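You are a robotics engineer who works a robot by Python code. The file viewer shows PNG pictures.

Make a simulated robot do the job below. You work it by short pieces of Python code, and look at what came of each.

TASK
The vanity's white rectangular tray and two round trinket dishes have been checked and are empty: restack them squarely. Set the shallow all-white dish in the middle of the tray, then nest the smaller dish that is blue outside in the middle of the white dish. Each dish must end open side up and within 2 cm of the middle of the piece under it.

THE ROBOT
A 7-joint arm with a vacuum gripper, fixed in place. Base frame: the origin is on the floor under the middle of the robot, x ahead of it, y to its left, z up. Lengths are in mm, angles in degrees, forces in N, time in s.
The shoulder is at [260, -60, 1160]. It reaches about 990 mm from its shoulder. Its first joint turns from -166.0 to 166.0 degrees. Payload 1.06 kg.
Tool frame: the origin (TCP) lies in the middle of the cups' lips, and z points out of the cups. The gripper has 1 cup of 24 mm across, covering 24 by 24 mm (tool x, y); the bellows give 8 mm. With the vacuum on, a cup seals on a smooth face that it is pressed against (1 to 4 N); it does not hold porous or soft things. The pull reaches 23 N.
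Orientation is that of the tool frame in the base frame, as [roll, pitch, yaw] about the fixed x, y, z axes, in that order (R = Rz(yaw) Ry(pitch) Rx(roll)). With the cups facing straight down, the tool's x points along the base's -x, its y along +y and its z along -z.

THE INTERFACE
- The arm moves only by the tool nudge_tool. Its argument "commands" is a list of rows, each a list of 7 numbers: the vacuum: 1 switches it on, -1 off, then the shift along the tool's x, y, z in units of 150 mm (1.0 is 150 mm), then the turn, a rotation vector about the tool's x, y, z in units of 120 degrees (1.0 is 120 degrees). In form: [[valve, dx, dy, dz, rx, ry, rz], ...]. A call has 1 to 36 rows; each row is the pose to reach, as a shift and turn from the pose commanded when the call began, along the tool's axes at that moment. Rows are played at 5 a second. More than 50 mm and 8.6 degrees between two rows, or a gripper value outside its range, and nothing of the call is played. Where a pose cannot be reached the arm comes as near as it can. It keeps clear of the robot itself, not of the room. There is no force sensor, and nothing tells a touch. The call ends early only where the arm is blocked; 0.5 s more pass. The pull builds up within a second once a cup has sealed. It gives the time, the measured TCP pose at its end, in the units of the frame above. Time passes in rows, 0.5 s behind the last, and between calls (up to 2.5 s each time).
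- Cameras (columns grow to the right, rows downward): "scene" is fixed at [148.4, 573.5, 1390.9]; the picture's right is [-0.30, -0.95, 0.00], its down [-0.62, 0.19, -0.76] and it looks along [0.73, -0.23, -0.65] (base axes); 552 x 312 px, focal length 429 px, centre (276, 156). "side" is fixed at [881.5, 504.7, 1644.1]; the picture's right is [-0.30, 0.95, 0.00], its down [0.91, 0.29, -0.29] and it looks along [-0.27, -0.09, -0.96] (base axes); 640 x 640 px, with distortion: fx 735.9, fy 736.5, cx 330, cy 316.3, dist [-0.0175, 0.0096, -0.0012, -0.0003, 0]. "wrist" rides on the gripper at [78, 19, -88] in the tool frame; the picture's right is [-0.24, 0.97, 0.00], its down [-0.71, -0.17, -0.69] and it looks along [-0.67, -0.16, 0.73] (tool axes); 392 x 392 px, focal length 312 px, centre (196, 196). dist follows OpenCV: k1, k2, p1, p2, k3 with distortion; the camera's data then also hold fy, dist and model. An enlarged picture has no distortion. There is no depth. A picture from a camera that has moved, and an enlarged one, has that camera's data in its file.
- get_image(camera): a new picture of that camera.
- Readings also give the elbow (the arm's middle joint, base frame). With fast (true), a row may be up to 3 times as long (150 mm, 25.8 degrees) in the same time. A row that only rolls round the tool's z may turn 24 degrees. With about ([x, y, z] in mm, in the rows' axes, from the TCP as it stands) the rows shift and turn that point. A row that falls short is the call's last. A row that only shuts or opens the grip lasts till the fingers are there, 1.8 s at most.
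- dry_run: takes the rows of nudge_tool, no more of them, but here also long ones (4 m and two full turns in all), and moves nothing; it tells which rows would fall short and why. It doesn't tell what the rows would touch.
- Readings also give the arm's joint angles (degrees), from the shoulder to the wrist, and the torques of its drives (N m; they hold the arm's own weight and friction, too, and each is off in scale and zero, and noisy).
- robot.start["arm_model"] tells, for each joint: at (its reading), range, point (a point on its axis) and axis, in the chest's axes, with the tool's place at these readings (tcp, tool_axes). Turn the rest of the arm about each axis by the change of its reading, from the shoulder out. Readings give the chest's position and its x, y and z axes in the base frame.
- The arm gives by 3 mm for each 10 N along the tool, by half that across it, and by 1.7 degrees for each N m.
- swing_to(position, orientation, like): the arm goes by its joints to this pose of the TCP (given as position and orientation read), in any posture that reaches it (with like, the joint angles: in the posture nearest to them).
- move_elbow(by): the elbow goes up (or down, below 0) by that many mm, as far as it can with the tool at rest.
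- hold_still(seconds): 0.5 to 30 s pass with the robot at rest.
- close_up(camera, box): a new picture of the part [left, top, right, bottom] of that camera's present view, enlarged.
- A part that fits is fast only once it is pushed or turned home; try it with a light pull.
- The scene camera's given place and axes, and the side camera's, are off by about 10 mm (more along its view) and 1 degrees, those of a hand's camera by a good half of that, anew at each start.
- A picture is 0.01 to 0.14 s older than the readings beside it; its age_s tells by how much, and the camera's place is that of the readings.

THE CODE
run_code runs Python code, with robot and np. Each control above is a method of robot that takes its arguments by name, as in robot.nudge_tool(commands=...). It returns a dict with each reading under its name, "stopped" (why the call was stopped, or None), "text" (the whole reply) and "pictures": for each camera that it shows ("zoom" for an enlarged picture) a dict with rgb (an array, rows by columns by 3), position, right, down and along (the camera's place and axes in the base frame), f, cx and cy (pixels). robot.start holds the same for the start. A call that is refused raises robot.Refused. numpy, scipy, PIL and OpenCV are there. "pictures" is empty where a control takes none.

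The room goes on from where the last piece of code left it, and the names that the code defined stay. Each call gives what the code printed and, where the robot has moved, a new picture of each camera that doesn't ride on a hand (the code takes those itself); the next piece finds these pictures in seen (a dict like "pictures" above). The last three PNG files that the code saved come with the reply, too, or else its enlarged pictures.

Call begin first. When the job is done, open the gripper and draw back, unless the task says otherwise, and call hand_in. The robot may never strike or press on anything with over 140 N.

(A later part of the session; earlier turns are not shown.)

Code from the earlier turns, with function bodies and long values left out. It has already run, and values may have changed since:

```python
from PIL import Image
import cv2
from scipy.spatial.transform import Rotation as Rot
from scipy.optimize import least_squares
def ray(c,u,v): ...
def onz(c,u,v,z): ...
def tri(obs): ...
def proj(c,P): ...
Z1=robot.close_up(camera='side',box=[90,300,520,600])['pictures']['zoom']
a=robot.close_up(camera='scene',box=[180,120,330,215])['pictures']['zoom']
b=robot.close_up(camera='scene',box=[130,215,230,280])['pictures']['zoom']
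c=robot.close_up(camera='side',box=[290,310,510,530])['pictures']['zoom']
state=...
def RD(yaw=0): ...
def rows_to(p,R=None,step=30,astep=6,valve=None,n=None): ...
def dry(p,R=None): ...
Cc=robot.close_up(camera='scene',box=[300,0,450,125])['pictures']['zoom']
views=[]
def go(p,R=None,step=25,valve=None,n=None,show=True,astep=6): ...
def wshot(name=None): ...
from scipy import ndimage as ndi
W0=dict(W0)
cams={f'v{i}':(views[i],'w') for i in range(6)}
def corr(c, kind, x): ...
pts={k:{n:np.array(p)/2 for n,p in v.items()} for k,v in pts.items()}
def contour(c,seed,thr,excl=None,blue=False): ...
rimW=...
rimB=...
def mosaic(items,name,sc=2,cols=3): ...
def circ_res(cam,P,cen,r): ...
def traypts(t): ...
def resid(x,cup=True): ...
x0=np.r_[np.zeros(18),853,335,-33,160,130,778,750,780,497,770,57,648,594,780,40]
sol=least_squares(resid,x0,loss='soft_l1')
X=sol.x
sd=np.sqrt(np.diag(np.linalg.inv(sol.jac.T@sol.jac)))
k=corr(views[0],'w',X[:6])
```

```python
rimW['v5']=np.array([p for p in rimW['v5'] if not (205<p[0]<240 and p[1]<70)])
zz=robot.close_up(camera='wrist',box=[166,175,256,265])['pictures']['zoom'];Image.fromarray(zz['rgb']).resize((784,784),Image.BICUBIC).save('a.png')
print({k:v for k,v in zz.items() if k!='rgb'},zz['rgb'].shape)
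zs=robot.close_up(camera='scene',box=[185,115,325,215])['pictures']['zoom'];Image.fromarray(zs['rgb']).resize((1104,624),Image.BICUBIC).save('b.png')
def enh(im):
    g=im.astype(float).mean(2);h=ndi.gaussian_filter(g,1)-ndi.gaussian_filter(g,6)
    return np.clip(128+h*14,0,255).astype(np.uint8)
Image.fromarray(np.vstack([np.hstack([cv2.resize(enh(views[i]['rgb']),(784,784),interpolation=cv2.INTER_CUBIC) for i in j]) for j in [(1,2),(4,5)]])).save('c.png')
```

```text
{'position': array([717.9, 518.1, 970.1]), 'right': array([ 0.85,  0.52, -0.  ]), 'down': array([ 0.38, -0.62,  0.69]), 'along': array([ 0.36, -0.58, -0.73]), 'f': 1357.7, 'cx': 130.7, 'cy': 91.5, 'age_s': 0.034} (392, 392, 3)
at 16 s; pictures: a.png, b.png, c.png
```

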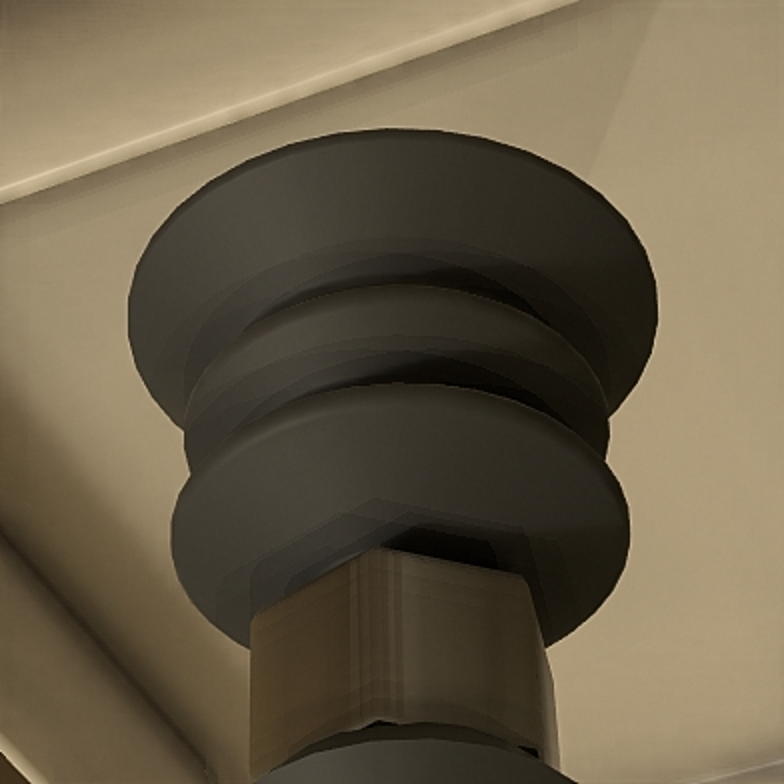

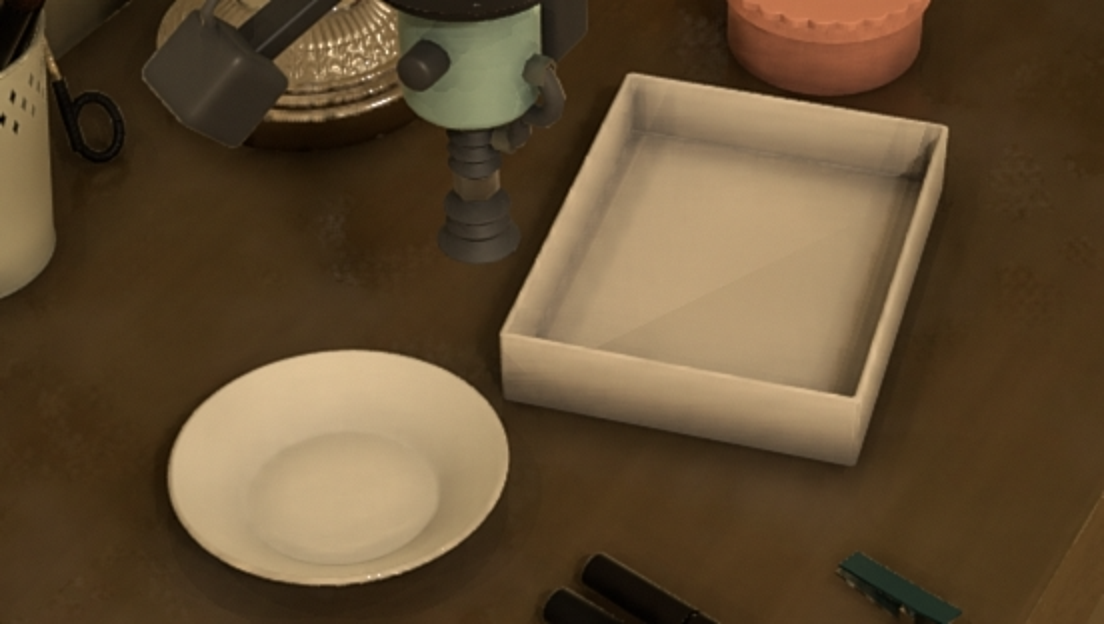

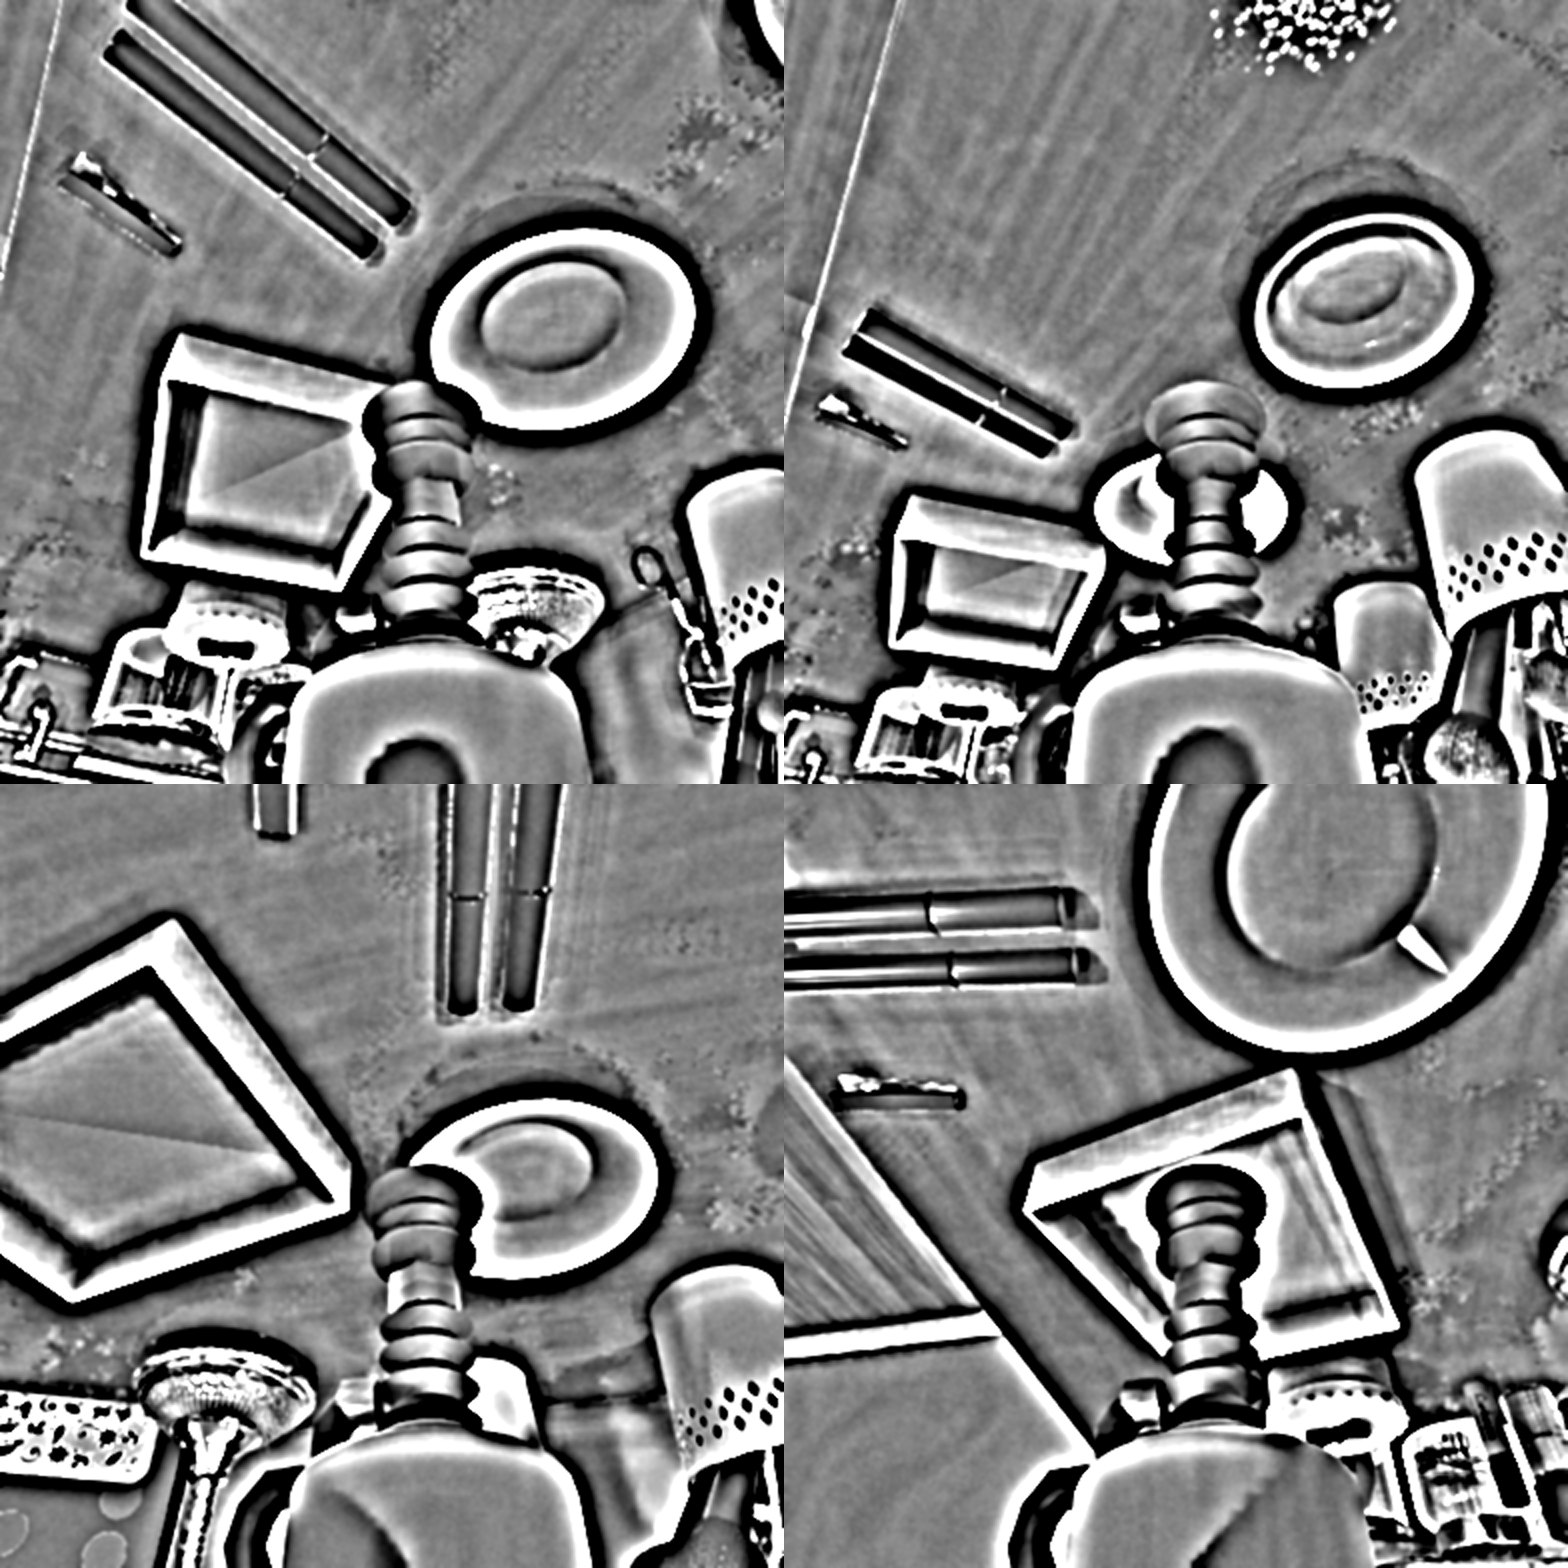

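```python
cams['zz']=(zz,'w');cams['zs']=(zs,'c');cams['Cc']=(Cc,'c')
h=lambda L:np.array(L,float)/2
flW={'v1':h([(482,327),(627,305),(565,262),(545,371),(510,280),(600,350)]),'v4':h([(593,380),(535,338),(520,436)]),'v5':h([(443,92),(525,185),(652,65),(615,148),(475,163)]),'a':h([(232,495),(434,485),(335,422),(330,560)]),'c':2*h([(98,410),(253,410),(175,331),(172,488)])}
flB={'v2':h([(620,275),(560,324),(600,308),(525,315)]),'b':h([(580,286),(703,365),(447,400),(500,308),(660,305)]),'c':2*h([(435,185),(540,185),(487,133),(490,236)])}
lip={'zz':(h([(128,305),(658,305),(393,128),(200,190),(590,192),(150,385),(637,385)]),views[5]['tcp']),
     'zs':(h([(437,238),(521,238),(479,264)]),views[5]['tcp']),
     'Cc':(h([(461,563),(540,563),(500,587)]),robot.start['position'])}
inn={'v0':dict(C=(515,484),D=(330,445)),'v4':dict(C=(88,475)),'a':dict(C=(637,104),D=(940,156))}
def resid2(x):
    R=list(resid(x[:33]))
    cc={'w':x[0:6],'s':x[6:12],'c':x[12:18]}
    K={k:corr(v[0],v[1],cc[v[1]]) for k,v in cams.items()}
    for k,P in flW.items(): R+=list(circ_res(K[k],P,np.r_[x[25:27],x[33]],x[34])/1.5)
    for k,P in flB.items(): R+=list(circ_res(K[k],P,np.r_[x[29:31],x[35]],x[36])/1.5)
    for k,(P,t) in lip.items(): R+=list(circ_res(K[k],P,np.array(t,float),12.0)/(2 if k=='zz' else 1.5))
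    t=x[18:25].copy();t[3:5]-=2*x[38];t[5]=x[37];T=traypts(t)
    for k,d in inn.items():
        for n,p in d.items(): R+=list((proj(K[k],T[n])[0]-np.array(p)/2)/1.5)
    return np.array(R)
sol=least_squares(resid2,np.r_[X[:33],767,30,767,22,764,3],loss='soft_l1');X=sol.x
sd=np.sqrt(np.diag(np.linalg.inv(sol.jac.T@sol.jac)))
for n,s in [('w',slice(0,6)),('s',slice(6,12)),('c',slice(12,18)),('tray',slice(18,25)),('white',slice(25,29)),('blue',slice(29,33)),('floorW',slice(33,35)),('floorB',slice(35,37)),('trayfloor',slice(37,39))]: print(n,X[s],sd[s])
print(np.sqrt(np.mean(sol.fun**2)),sol.fun[-57:])
```

```text
w [ -7.   -11.87  -7.26  -1.12   0.15  -0.51] [0.32 0.32 0.57 0.13 0.1  0.1 ]
s [ 0.39 -0.72  1.15  0.19 -0.13  0.24] [5.89 7.18 1.95 0.47 0.38 0.16]
c [-6.03  5.11  2.29  0.95  0.21 -0.86] [2.39 2.47 1.45 0.16 0.16 0.13]
tray [852.83 336.29 -31.94 157.85 124.06 788.89 759.34] [0.47 0.4  0.16 0.68 0.42 0.8  0.86]
white [777.89 494.59 783.27  54.4 ] [0.3  0.29 0.63 0.14]
blue [648.01 591.24 790.38  41.5 ] [0.42 0.39 0.7  0.11]
floorW [767.36  31.27] [0.95 0.25]
floorB [767.69  22.68] [1.12 0.4 ]
trayfloor [767.86   6.9 ] [1.42 0.96]
0.5546989032279369 [ 0.36 -0.28 -1.03 -0.14 -1.16 -0.07 -0.37 -0.64 -0.12  0.59 -0.6   0.55 -0.31 -0.4   0.31 -0.28 -0.89  0.63  0.07  0.97  0.13 -0.7   0.19 -0.23
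  0.44  0.05  1.79  0.1   1.77 -0.25 -0.82 -1.23 -3.12  1.16  1.11  3.43  0.99  0.31  0.71  1.52  4.98  0.74  0.55 -0.28 -0.02  1.53  0.91 -0.93
 -0.15 -1.4  -1.01 -0.25  0.03  2.63 -0.02  0.19 -0.47]
at 16 s; pictures: none, as the robot has not moved
```

```python
def wc(w): return corr(w,'w',X[:6])
def sc_(c): return corr(c,'c',X[12:18])
def sd_(c): return corr(c,'s',X[6:12])
def zoom(cam,box,name=None,scale=2):
    z=robot.close_up(camera=cam,box=box)['pictures']['zoom']
    if name:
        im=Image.fromarray(z['rgb']);im.resize((int(im.width*scale),int(im.height*scale)),Image.BICUBIC).save(name)
    return z
go([777.9,494.6,870],RD(-18),step=15)
go([777.9,494.6,810],step=15); robot.hold_still(seconds=0.5)
w=wshot('a.png')
zoom('scene',[80,60,330,230],'b.png');
```

```text
17.7 pos [777.6, 493.4, 871.4] [179.8, -0.3, 162.0] stopped None 
  q [-51.4, 77.2, 1.9, 41.6, -2.0, 61.1, 70.8] tq [0.95, -33.2, 0.95, -5.05, -0.44, 0.12, 0.0] elbow [514.1, 261.5, 1212.6]
18.9 pos [778.5, 493.3, 811.0] [179.9, -0.2, 161.9] stopped None 
  q [-51.2, 84.4, 2.9, 35.8, -3.1, 59.6, 71.2] tq [1.08, -33.34, 1.29, -5.4, -0.6, 0.18, -0.09] elbow [517.8, 264.9, 1162.8]
view 6 [709.6 534.9 900.3]
at 19 s; pictures: scene, side, a.png, b.png
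```

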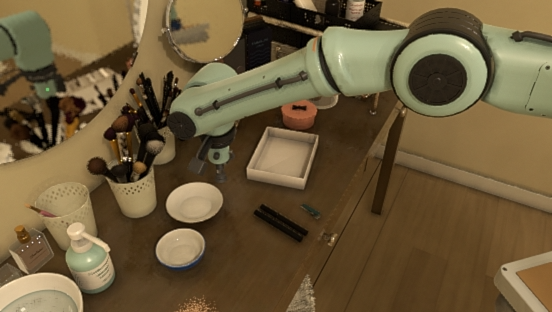

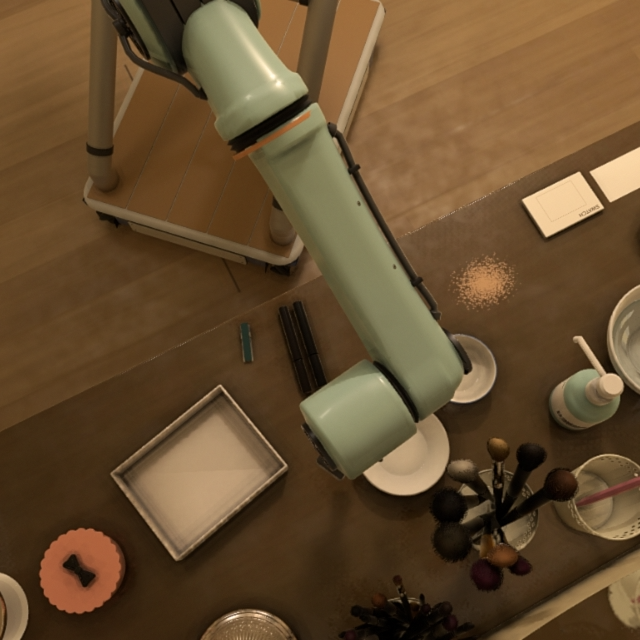

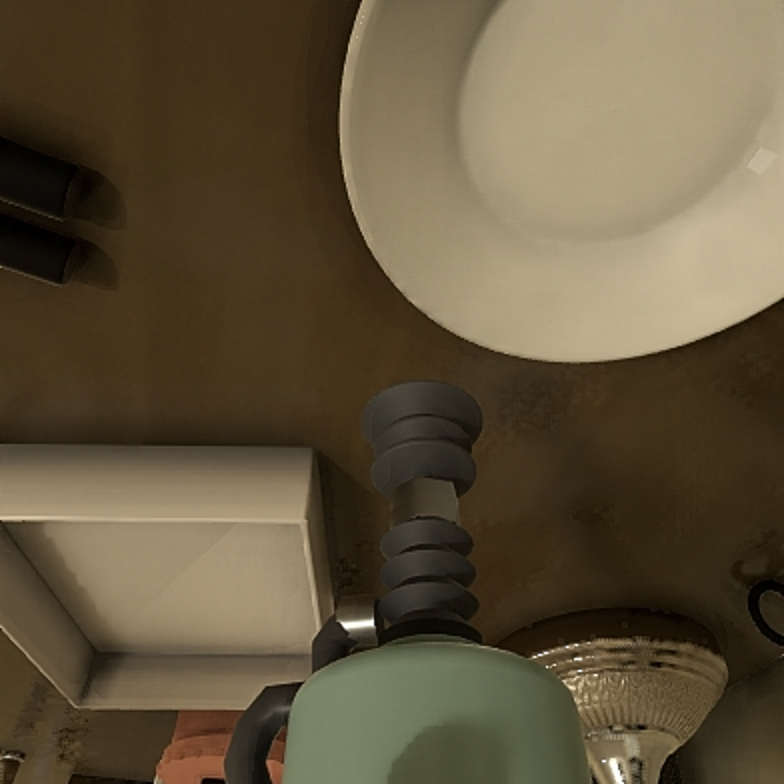

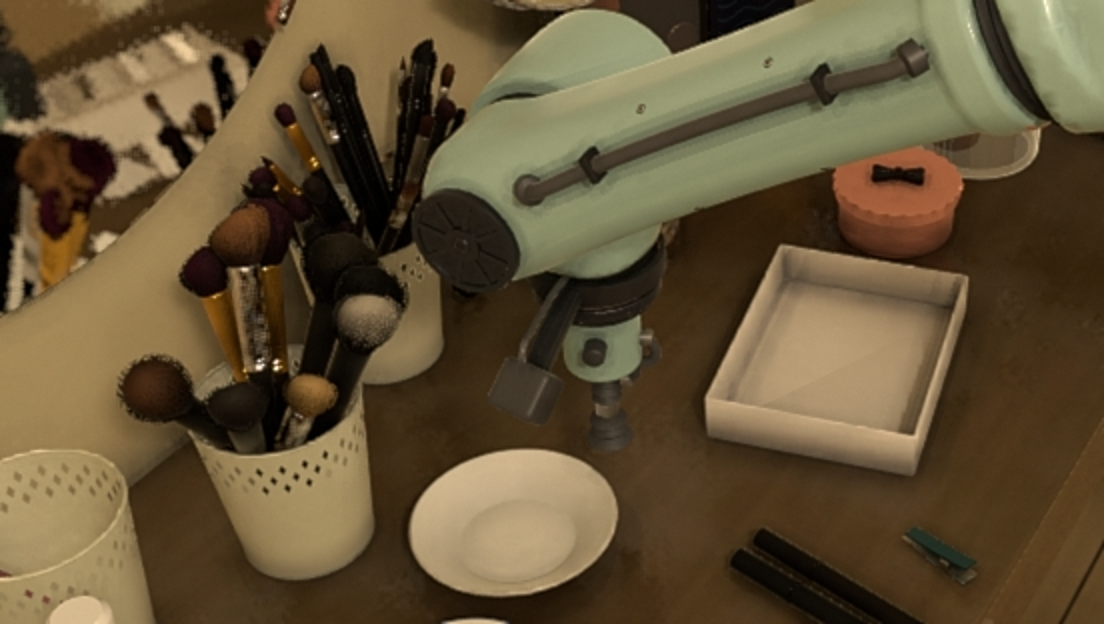

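```python
def fitcirc(obs,z=None,r=None,x0=(750,540,783,54)):
    def f(x):
        zz_=x[2] if z is None else z; rr=x[3] if r is None else r
        return np.concatenate([circ_res(c,P,np.array([x[0],x[1],zz_]),rr) for c,P in obs]+[[1e-3*(x[2]-x0[2]),1e-3*(x[3]-x0[3])]])
    s=least_squares(f,np.array(x0,float),loss='soft_l1')
    return s.x,np.sqrt(np.mean(s.fun**2)),np.median(abs(s.fun))
w6=views[6]
P6=contour(w6,(300,60),70,1)
print('before wait',fitcirc([(wc(w6),P6)],783.3,54.4))
robot.hold_still(seconds=3)
w=wshot();P7=contour(w,(300,60),70,1)
print('after wait',fitcirc([(wc(w),P7)],783.3,54.4))
zc=zoom('scene',[140,115,330,280],'b.png')
zsd=zoom('side',[300,320,520,540],'c.png',1.3)
pw=proj(sc_(zc),[[745,545,780],[648,591,785]])
Pc=contour(zc,pw[0],100);Pb=contour(zc,pw[1],100,0,1)
print('scene white',fitcirc([(sc_(zc),Pc)],783.3,54.4),'both',fitcirc([(sc_(zc),Pc),(wc(w),P7)]))
print('scene blue',fitcirc([(sc_(zc),Pb)],790.4,41.5,(648,591,790,41)))
T=traypts(X[18:25])
mosaic([(w,[(P7,(255,0,0)),(proj(wc(w),np.array(list(T.values()))),(0,255,0))]),(zc,[(Pc,(255,0,0)),(Pb,(0,0,255)),(proj(sc_(zc),np.array(list(T.values()))),(0,255,0))])],'a.png',cols=2)
```

```text
before wait (array([757.08, 550.25, 783.  ,  54.  ]), np.float64(0.2123311679198364), np.float64(0.1704862794703467))
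view 7 [709.6 534.9 900.3]
after wait (array([756.99, 550.35, 783.  ,  54.  ]), np.float64(0.21914542054452818), np.float64(0.16568321393337374))
scene white (array([757.87, 550.7 , 783.  ,  54.  ]), np.float64(0.14127507772121853), np.float64(0.07838605063661344)) both (array([756.46, 550.55, 784.26,  54.19]), np.float64(0.3330611947921294), np.float64(0.2409240723938073))
scene blue (array([647.91, 591.25, 790.  ,  41.  ]), np.float64(0.20951576128850594), np.float64(0.11106834356037695))
at 22 s; pictures: scene, side, b.png, c.png, a.png
```

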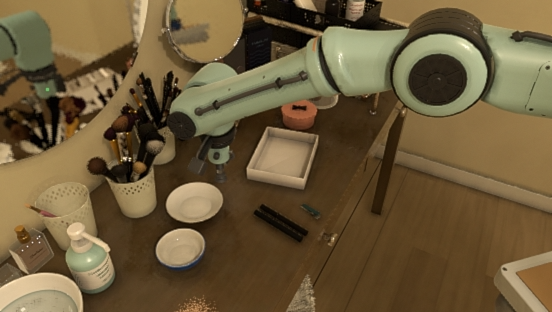

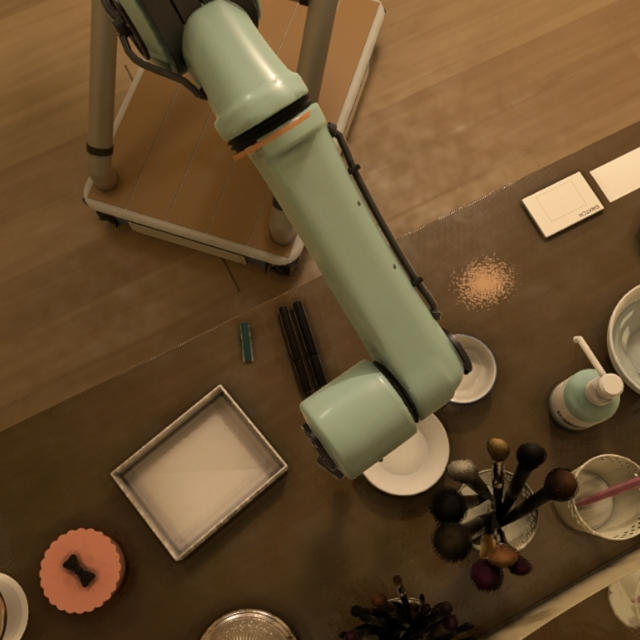

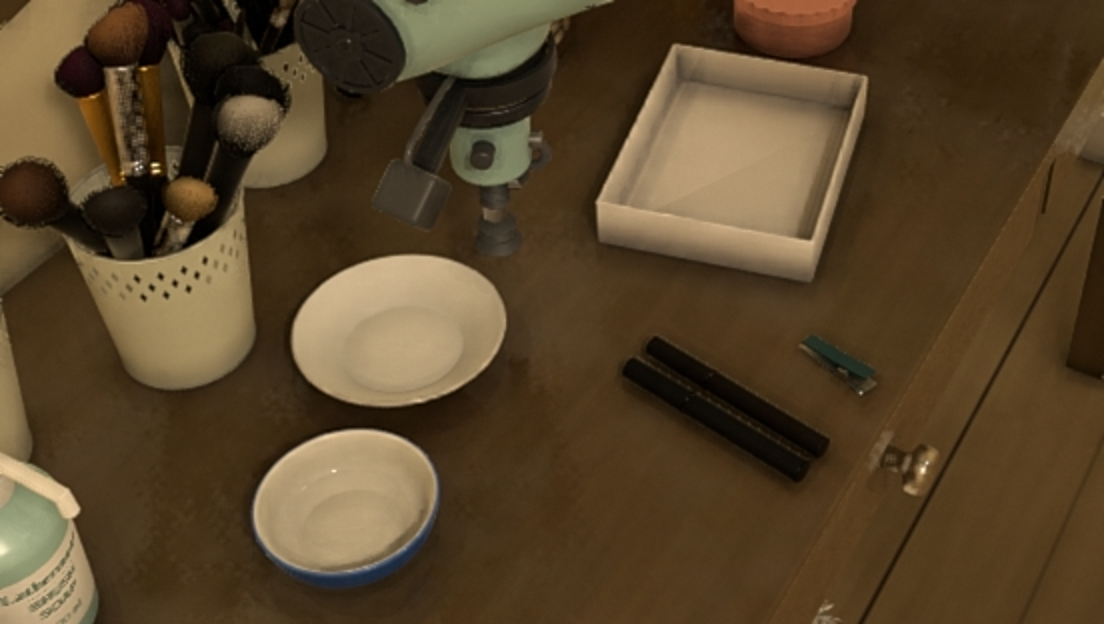

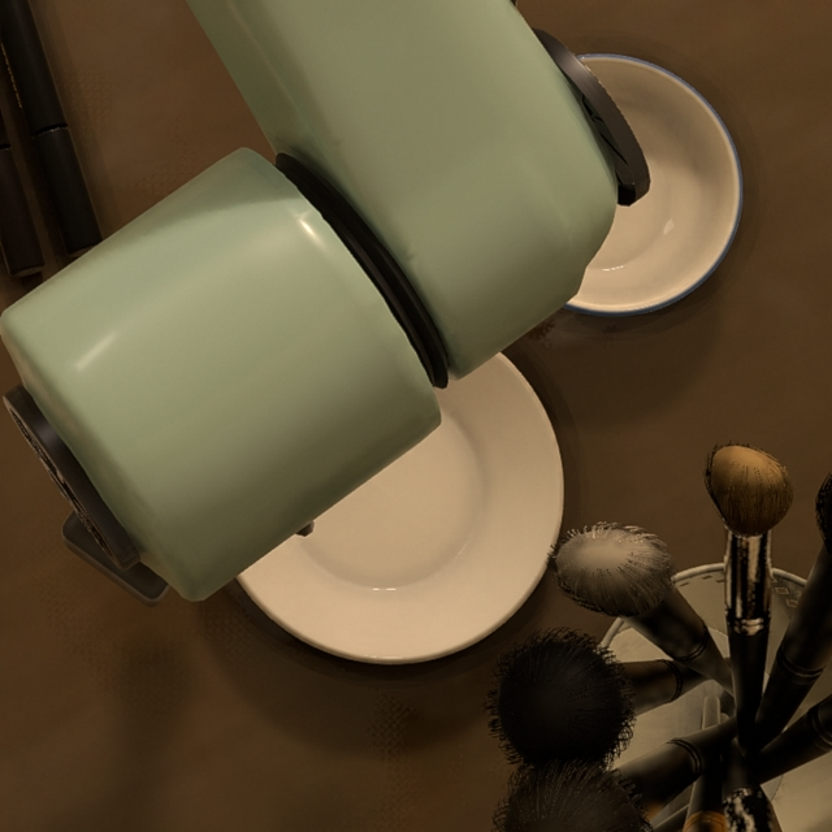

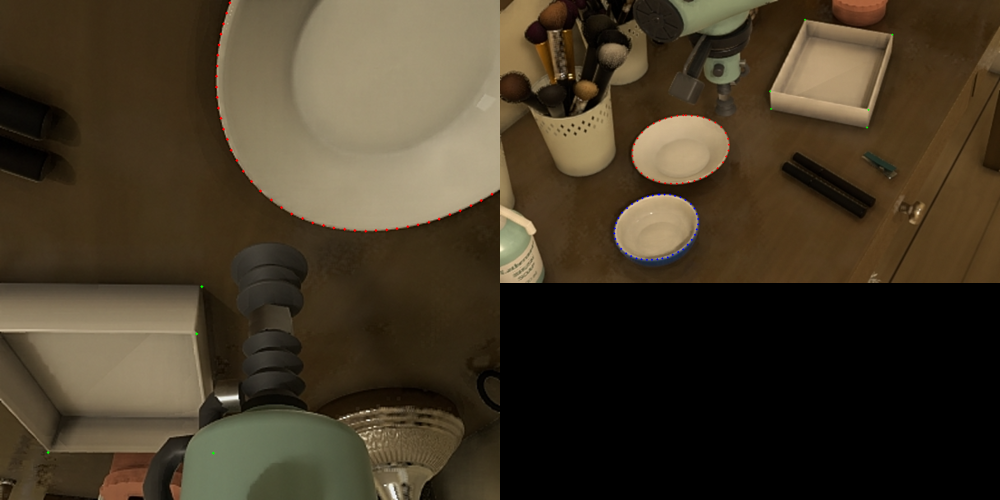

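```python
s1,c1=sd_(zsd),sc_(zc)
br={}
for n,ps,rs,pc in [('white',(612,568),55,(248,122)),('gold',(748,488),43,(188,199)),('black1',(562,700),72,(258,98)),('black2',(582,815),72,(220,62))]:
    p,e=tri([(s1,ps[0]/1.3,ps[1]/1.3),(c1,pc[0]/2,pc[1]/2)])
    r=rs/1.3/s1['f']*np.dot(p-s1['position'],s1['along']);br[n]=(p,r)
    print(n,p,e,round(r,1),'dist to dish axis',np.linalg.norm(p[:2]-[757,550.4]).round(1))
def lean(deg,yaw,az=55): # tool tip points outward along azimuth az, body leans back
    ax=np.array([np.sin(np.radians(az)),-np.cos(np.radians(az)),0])
    return Rot.from_rotvec(ax*np.radians(deg))*RD(yaw)
print(lean(5,0).apply([0,0,1]))
for p,R in [([757,550,760],RD(-18)),([750,540,760],RD(-18)),([750,540,760],lean(4,-18)),([757,550,760],lean(4,-18))]:
    print(p,dry(p,R))
zoom('scene',[170,95,260,195],'a.png');
```

```text
white [780.  605.1 912.8] [0.6, 0.6] 14.2 dist to dish axis 59.3
gold [747.2 636.2 900. ] [0.4, 0.4] 11.4 dist to dish axis 86.4
black1 [814.8 601.2 900.5] [2.3, 2.3] 18.7 dist to dish axis 77.0
black2 [841.3 614.5 906.4] [0.4, 0.4] 18.3 dist to dish axis 105.9
[ 0.05  0.07 -1.  ]
[757, 550, 760] would fall short: row 2 (row 2: the arm is stretched; short by 26.0 mm and 0.0 degrees; no clear posture reaches the last pose from here; it does with the tool turned by [29.0, -9.0, 0.0] degrees about the base axes)
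[750, 540, 760] every row is in reach
[750, 540, 760] every row is in reach
[757, 550, 760] every row is in reach
at 22 s; pictures: scene, side, a.png
```

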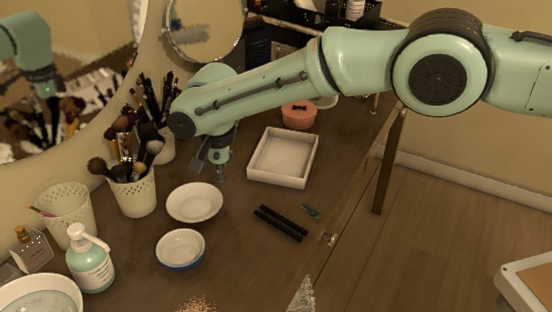

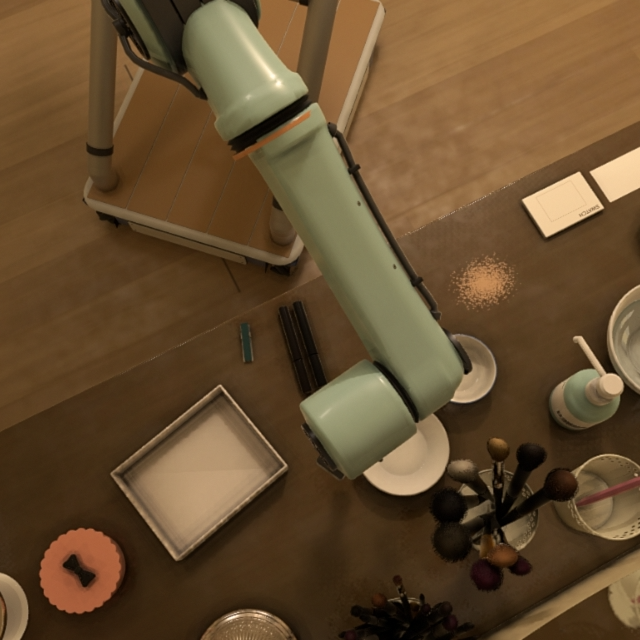

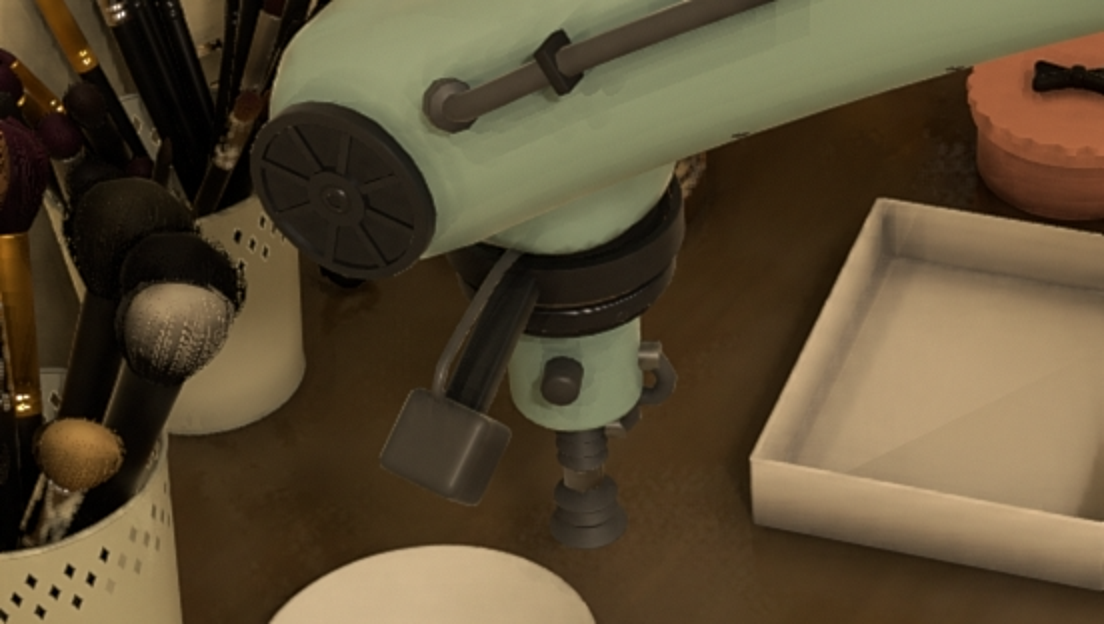

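```python
RW=lean(3,-18)
print(dry([751.5,542,760],RW))
go([746,530,806],RW,step=12)
go([751,542,795],RW,step=6); robot.hold_still(seconds=0.5)
w=wshot('a.png');P=contour(w,(200,100),70,1)
print(fitcirc([(wc(w),P)],783.5,54.4))
zoom('scene',[100,100,260,240],'b.png');
zoom('side',[320,340,540,560],'c.png',1.3);
```

```text
every row is in reach
23.6 pos [745.0, 530.6, 806.8] [177.0, 0.8, 162.2] stopped None 
  q [-55.0, 83.8, 2.2, 37.8, -2.5, 55.3, 74.3] tq [1.1, -33.61, 0.83, -4.93, -0.45, 0.07, -0.07] elbow [496.8, 281.4, 1164.4]
24.5 pos [750.6, 541.0, 795.9] [177.2, 0.8, 162.2] stopped None 
  q [-54.8, 89.9, 4.6, 26.3, -5.2, 60.8, 74.8] tq [1.08, -33.3, 1.47, -5.51, -0.62, 0.22, -0.04] elbow [496.6, 279.3, 1121.5]
view 8 [680.5 578.1 883.9]
(array([757.43, 550.26, 783.  ,  54.  ]), np.float64(0.2877464232404923), np.float64(0.1656085119954312))
at 25 s; pictures: scene, side, a.png, b.png, c.png
```

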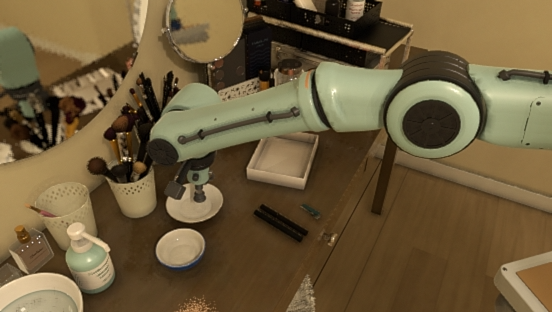

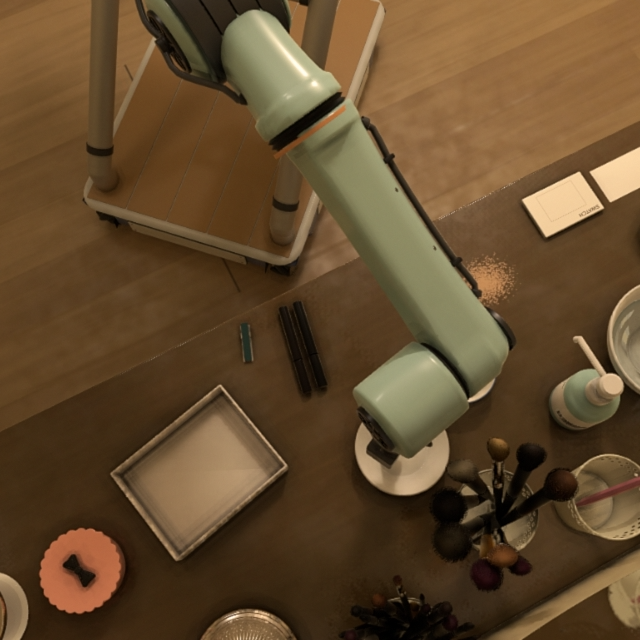

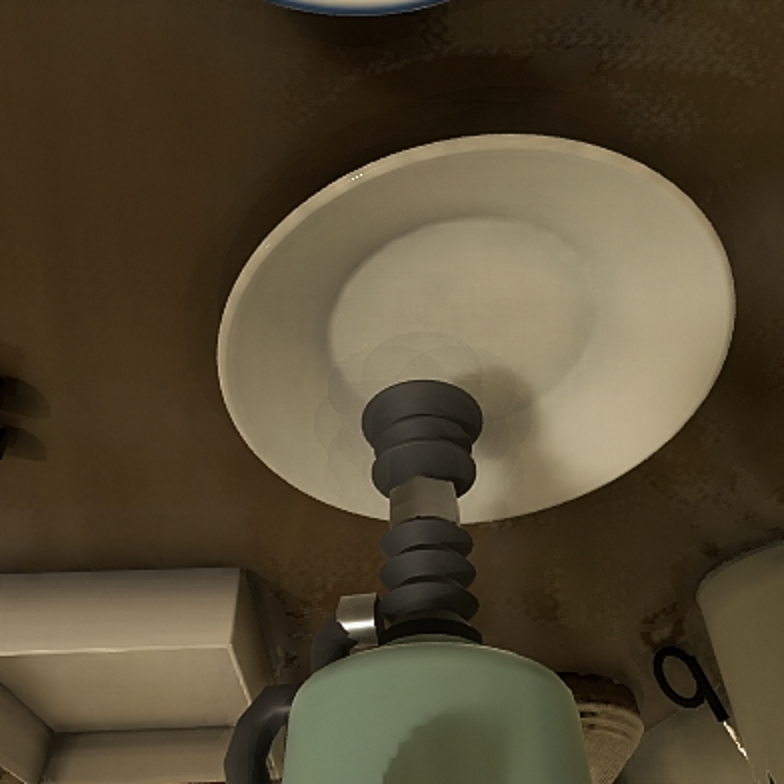

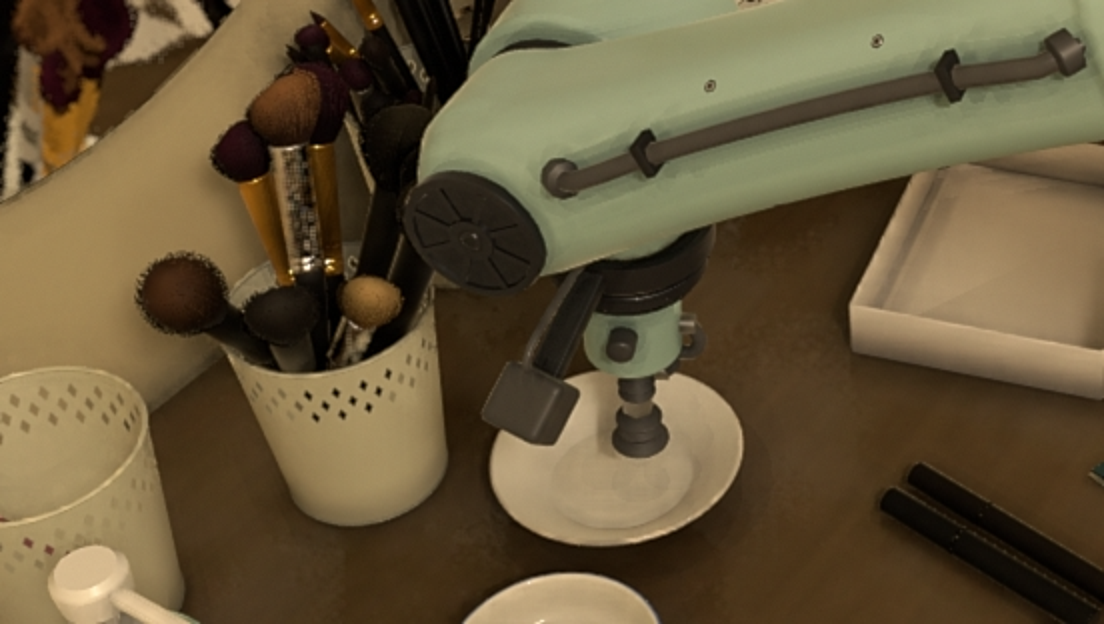

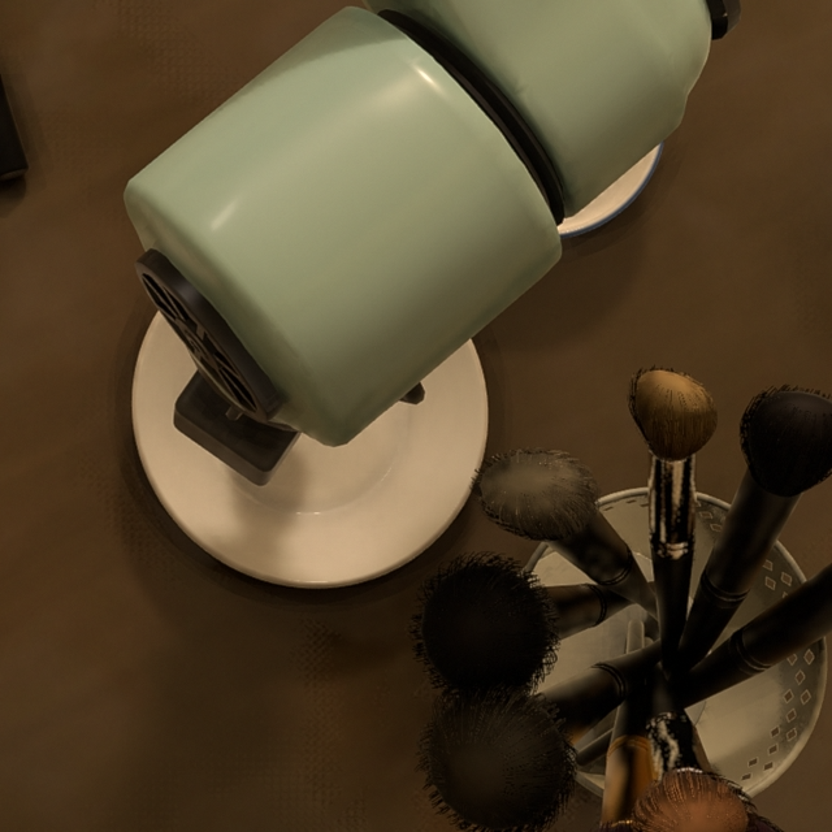

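```python
cups=[]
def cupshot():
    z=robot.close_up(camera='wrist',box=[156,165,266,275])['pictures']['zoom'];cups.append(z['rgb']);return z
def cupsave(n=3,name='a.png'): Image.fromarray(np.hstack(cups[-n:])).save(name)
cupshot()
go([751.8,542.5,772],step=5);cupshot()
go([751.8,542.5,766],step=2);cupshot()
go([751.8,542.5,763],step=1.5);cupshot()
cupsave(4)
zoom('scene',[160,160,240,230],'b.png');
```

```text
26.4 pos [751.1, 541.6, 772.9] [177.1, 0.8, 162.2] stopped None 
  q [-54.3, 95.6, 9.7, 17.7, -10.6, 63.9, 75.3] tq [0.58, -33.57, 1.18, -5.22, -0.49, 0.08, -0.06] elbow [493.3, 276.6, 1081.9]
27.6 pos [751.4, 541.8, 766.6] [177.1, 0.7, 162.3] stopped None 
  q [-53.1, 96.8, 19.5, 17.1, -21.2, 64.1, 76.9] tq [1.4, -33.05, 1.71, -4.92, -0.55, 0.27, -0.08] elbow [492.9, 271.9, 1073.9]
28.5 pos [751.0, 541.8, 765.1] [177.1, 0.7, 162.3] stopped None 
  q [-51.9, 95.9, 23.8, 20.2, -26.3, 62.7, 78.5] tq [0.4, -30.52, 2.46, -3.55, -0.26, 0.38, -0.04] elbow [500.2, 273.6, 1081.9]
at 28 s; pictures: scene, side, a.png, b.png
```

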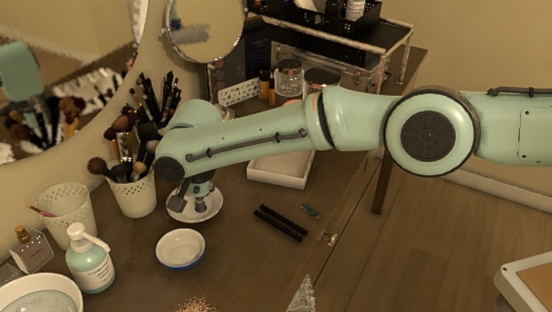

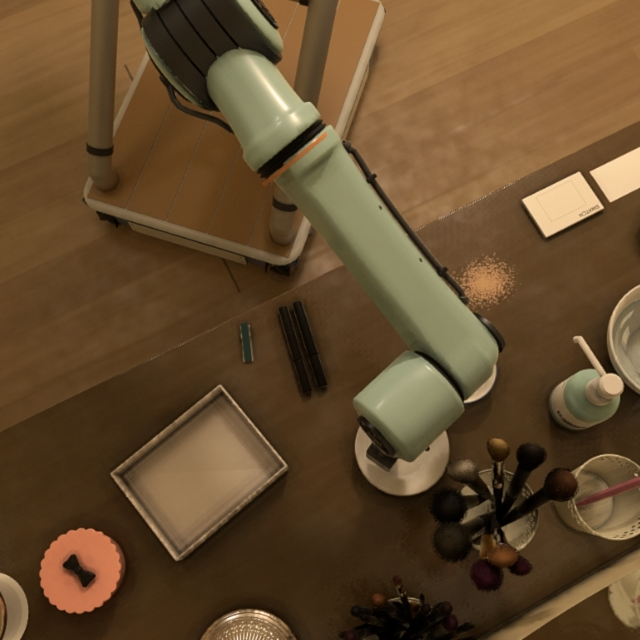

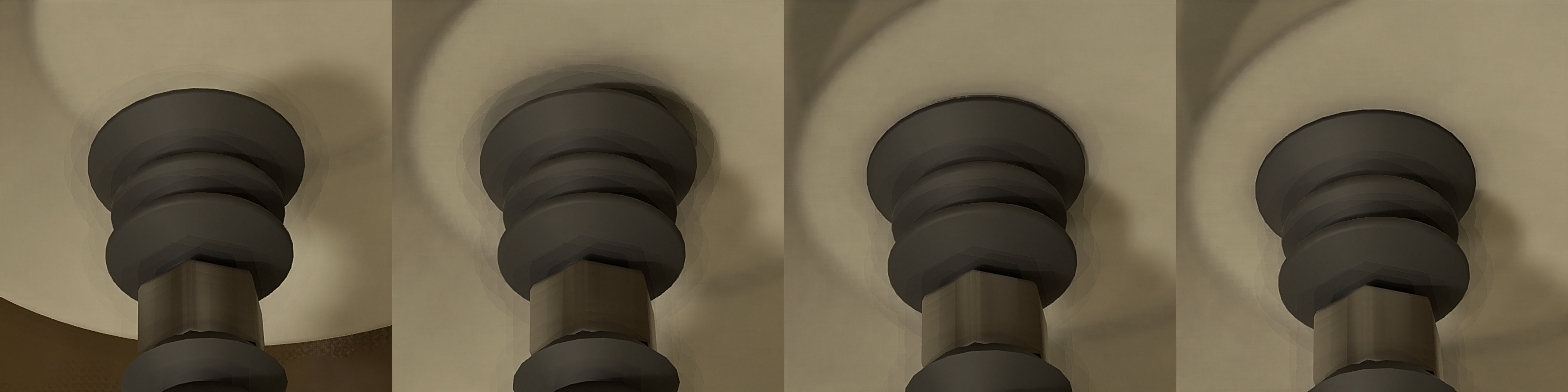

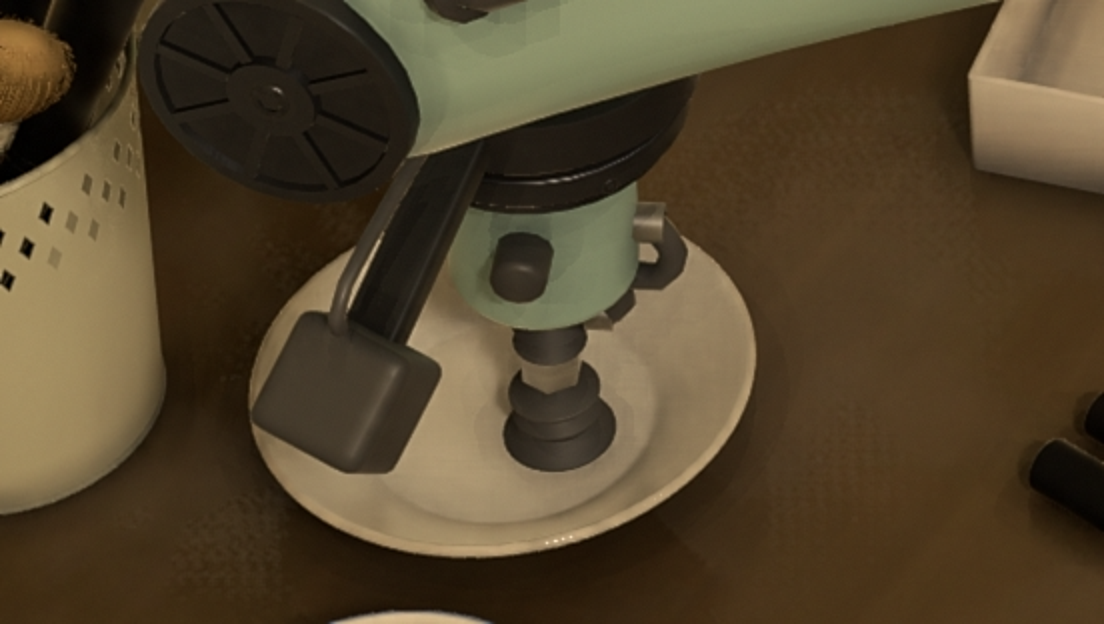

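```python
go(state['p'],valve=1,n=6);cupshot()
go([750.5,540.5,776],step=3);cupshot()
go([745,528,790],step=5);robot.hold_still(seconds=0.5);cupshot()
cupsave(4,'c.png')
w=wshot('a.png')
zc=zoom('scene',[140,130,260,240],'b.png');
```

```text
30.4 pos [749.3, 541.9, 765.3] [177.1, 0.8, 162.3] stopped None 
  q [-51.9, 96.1, 24.1, 19.7, -26.6, 63.1, 78.4] tq [1.16, -14.5, 2.68, 2.97, 0.89, 0.32, -0.07] elbow [497.0, 271.0, 1081.5]
32.3 pos [749.9, 539.6, 776.5] [177.2, 0.8, 162.3] stopped None 
  q [-51.1, 91.4, 20.0, 28.1, -23.0, 59.5, 79.5] tq [0.75, -16.57, 2.64, 2.01, 0.7, 0.21, -0.05] elbow [508.1, 268.5, 1114.4]
33.6 pos [745.0, 526.3, 789.9] [177.1, 0.7, 162.3] stopped None 
  q [-50.1, 84.4, 16.3, 41.3, -20.1, 53.2, 80.9] tq [1.18, -16.03, 2.37, 2.3, 0.79, 0.28, -0.01] elbow [516.5, 266.0, 1162.1]
view 9 [673.8 564.7 879.2]
at 34 s; pictures: scene, side, c.png, a.png, b.png
```

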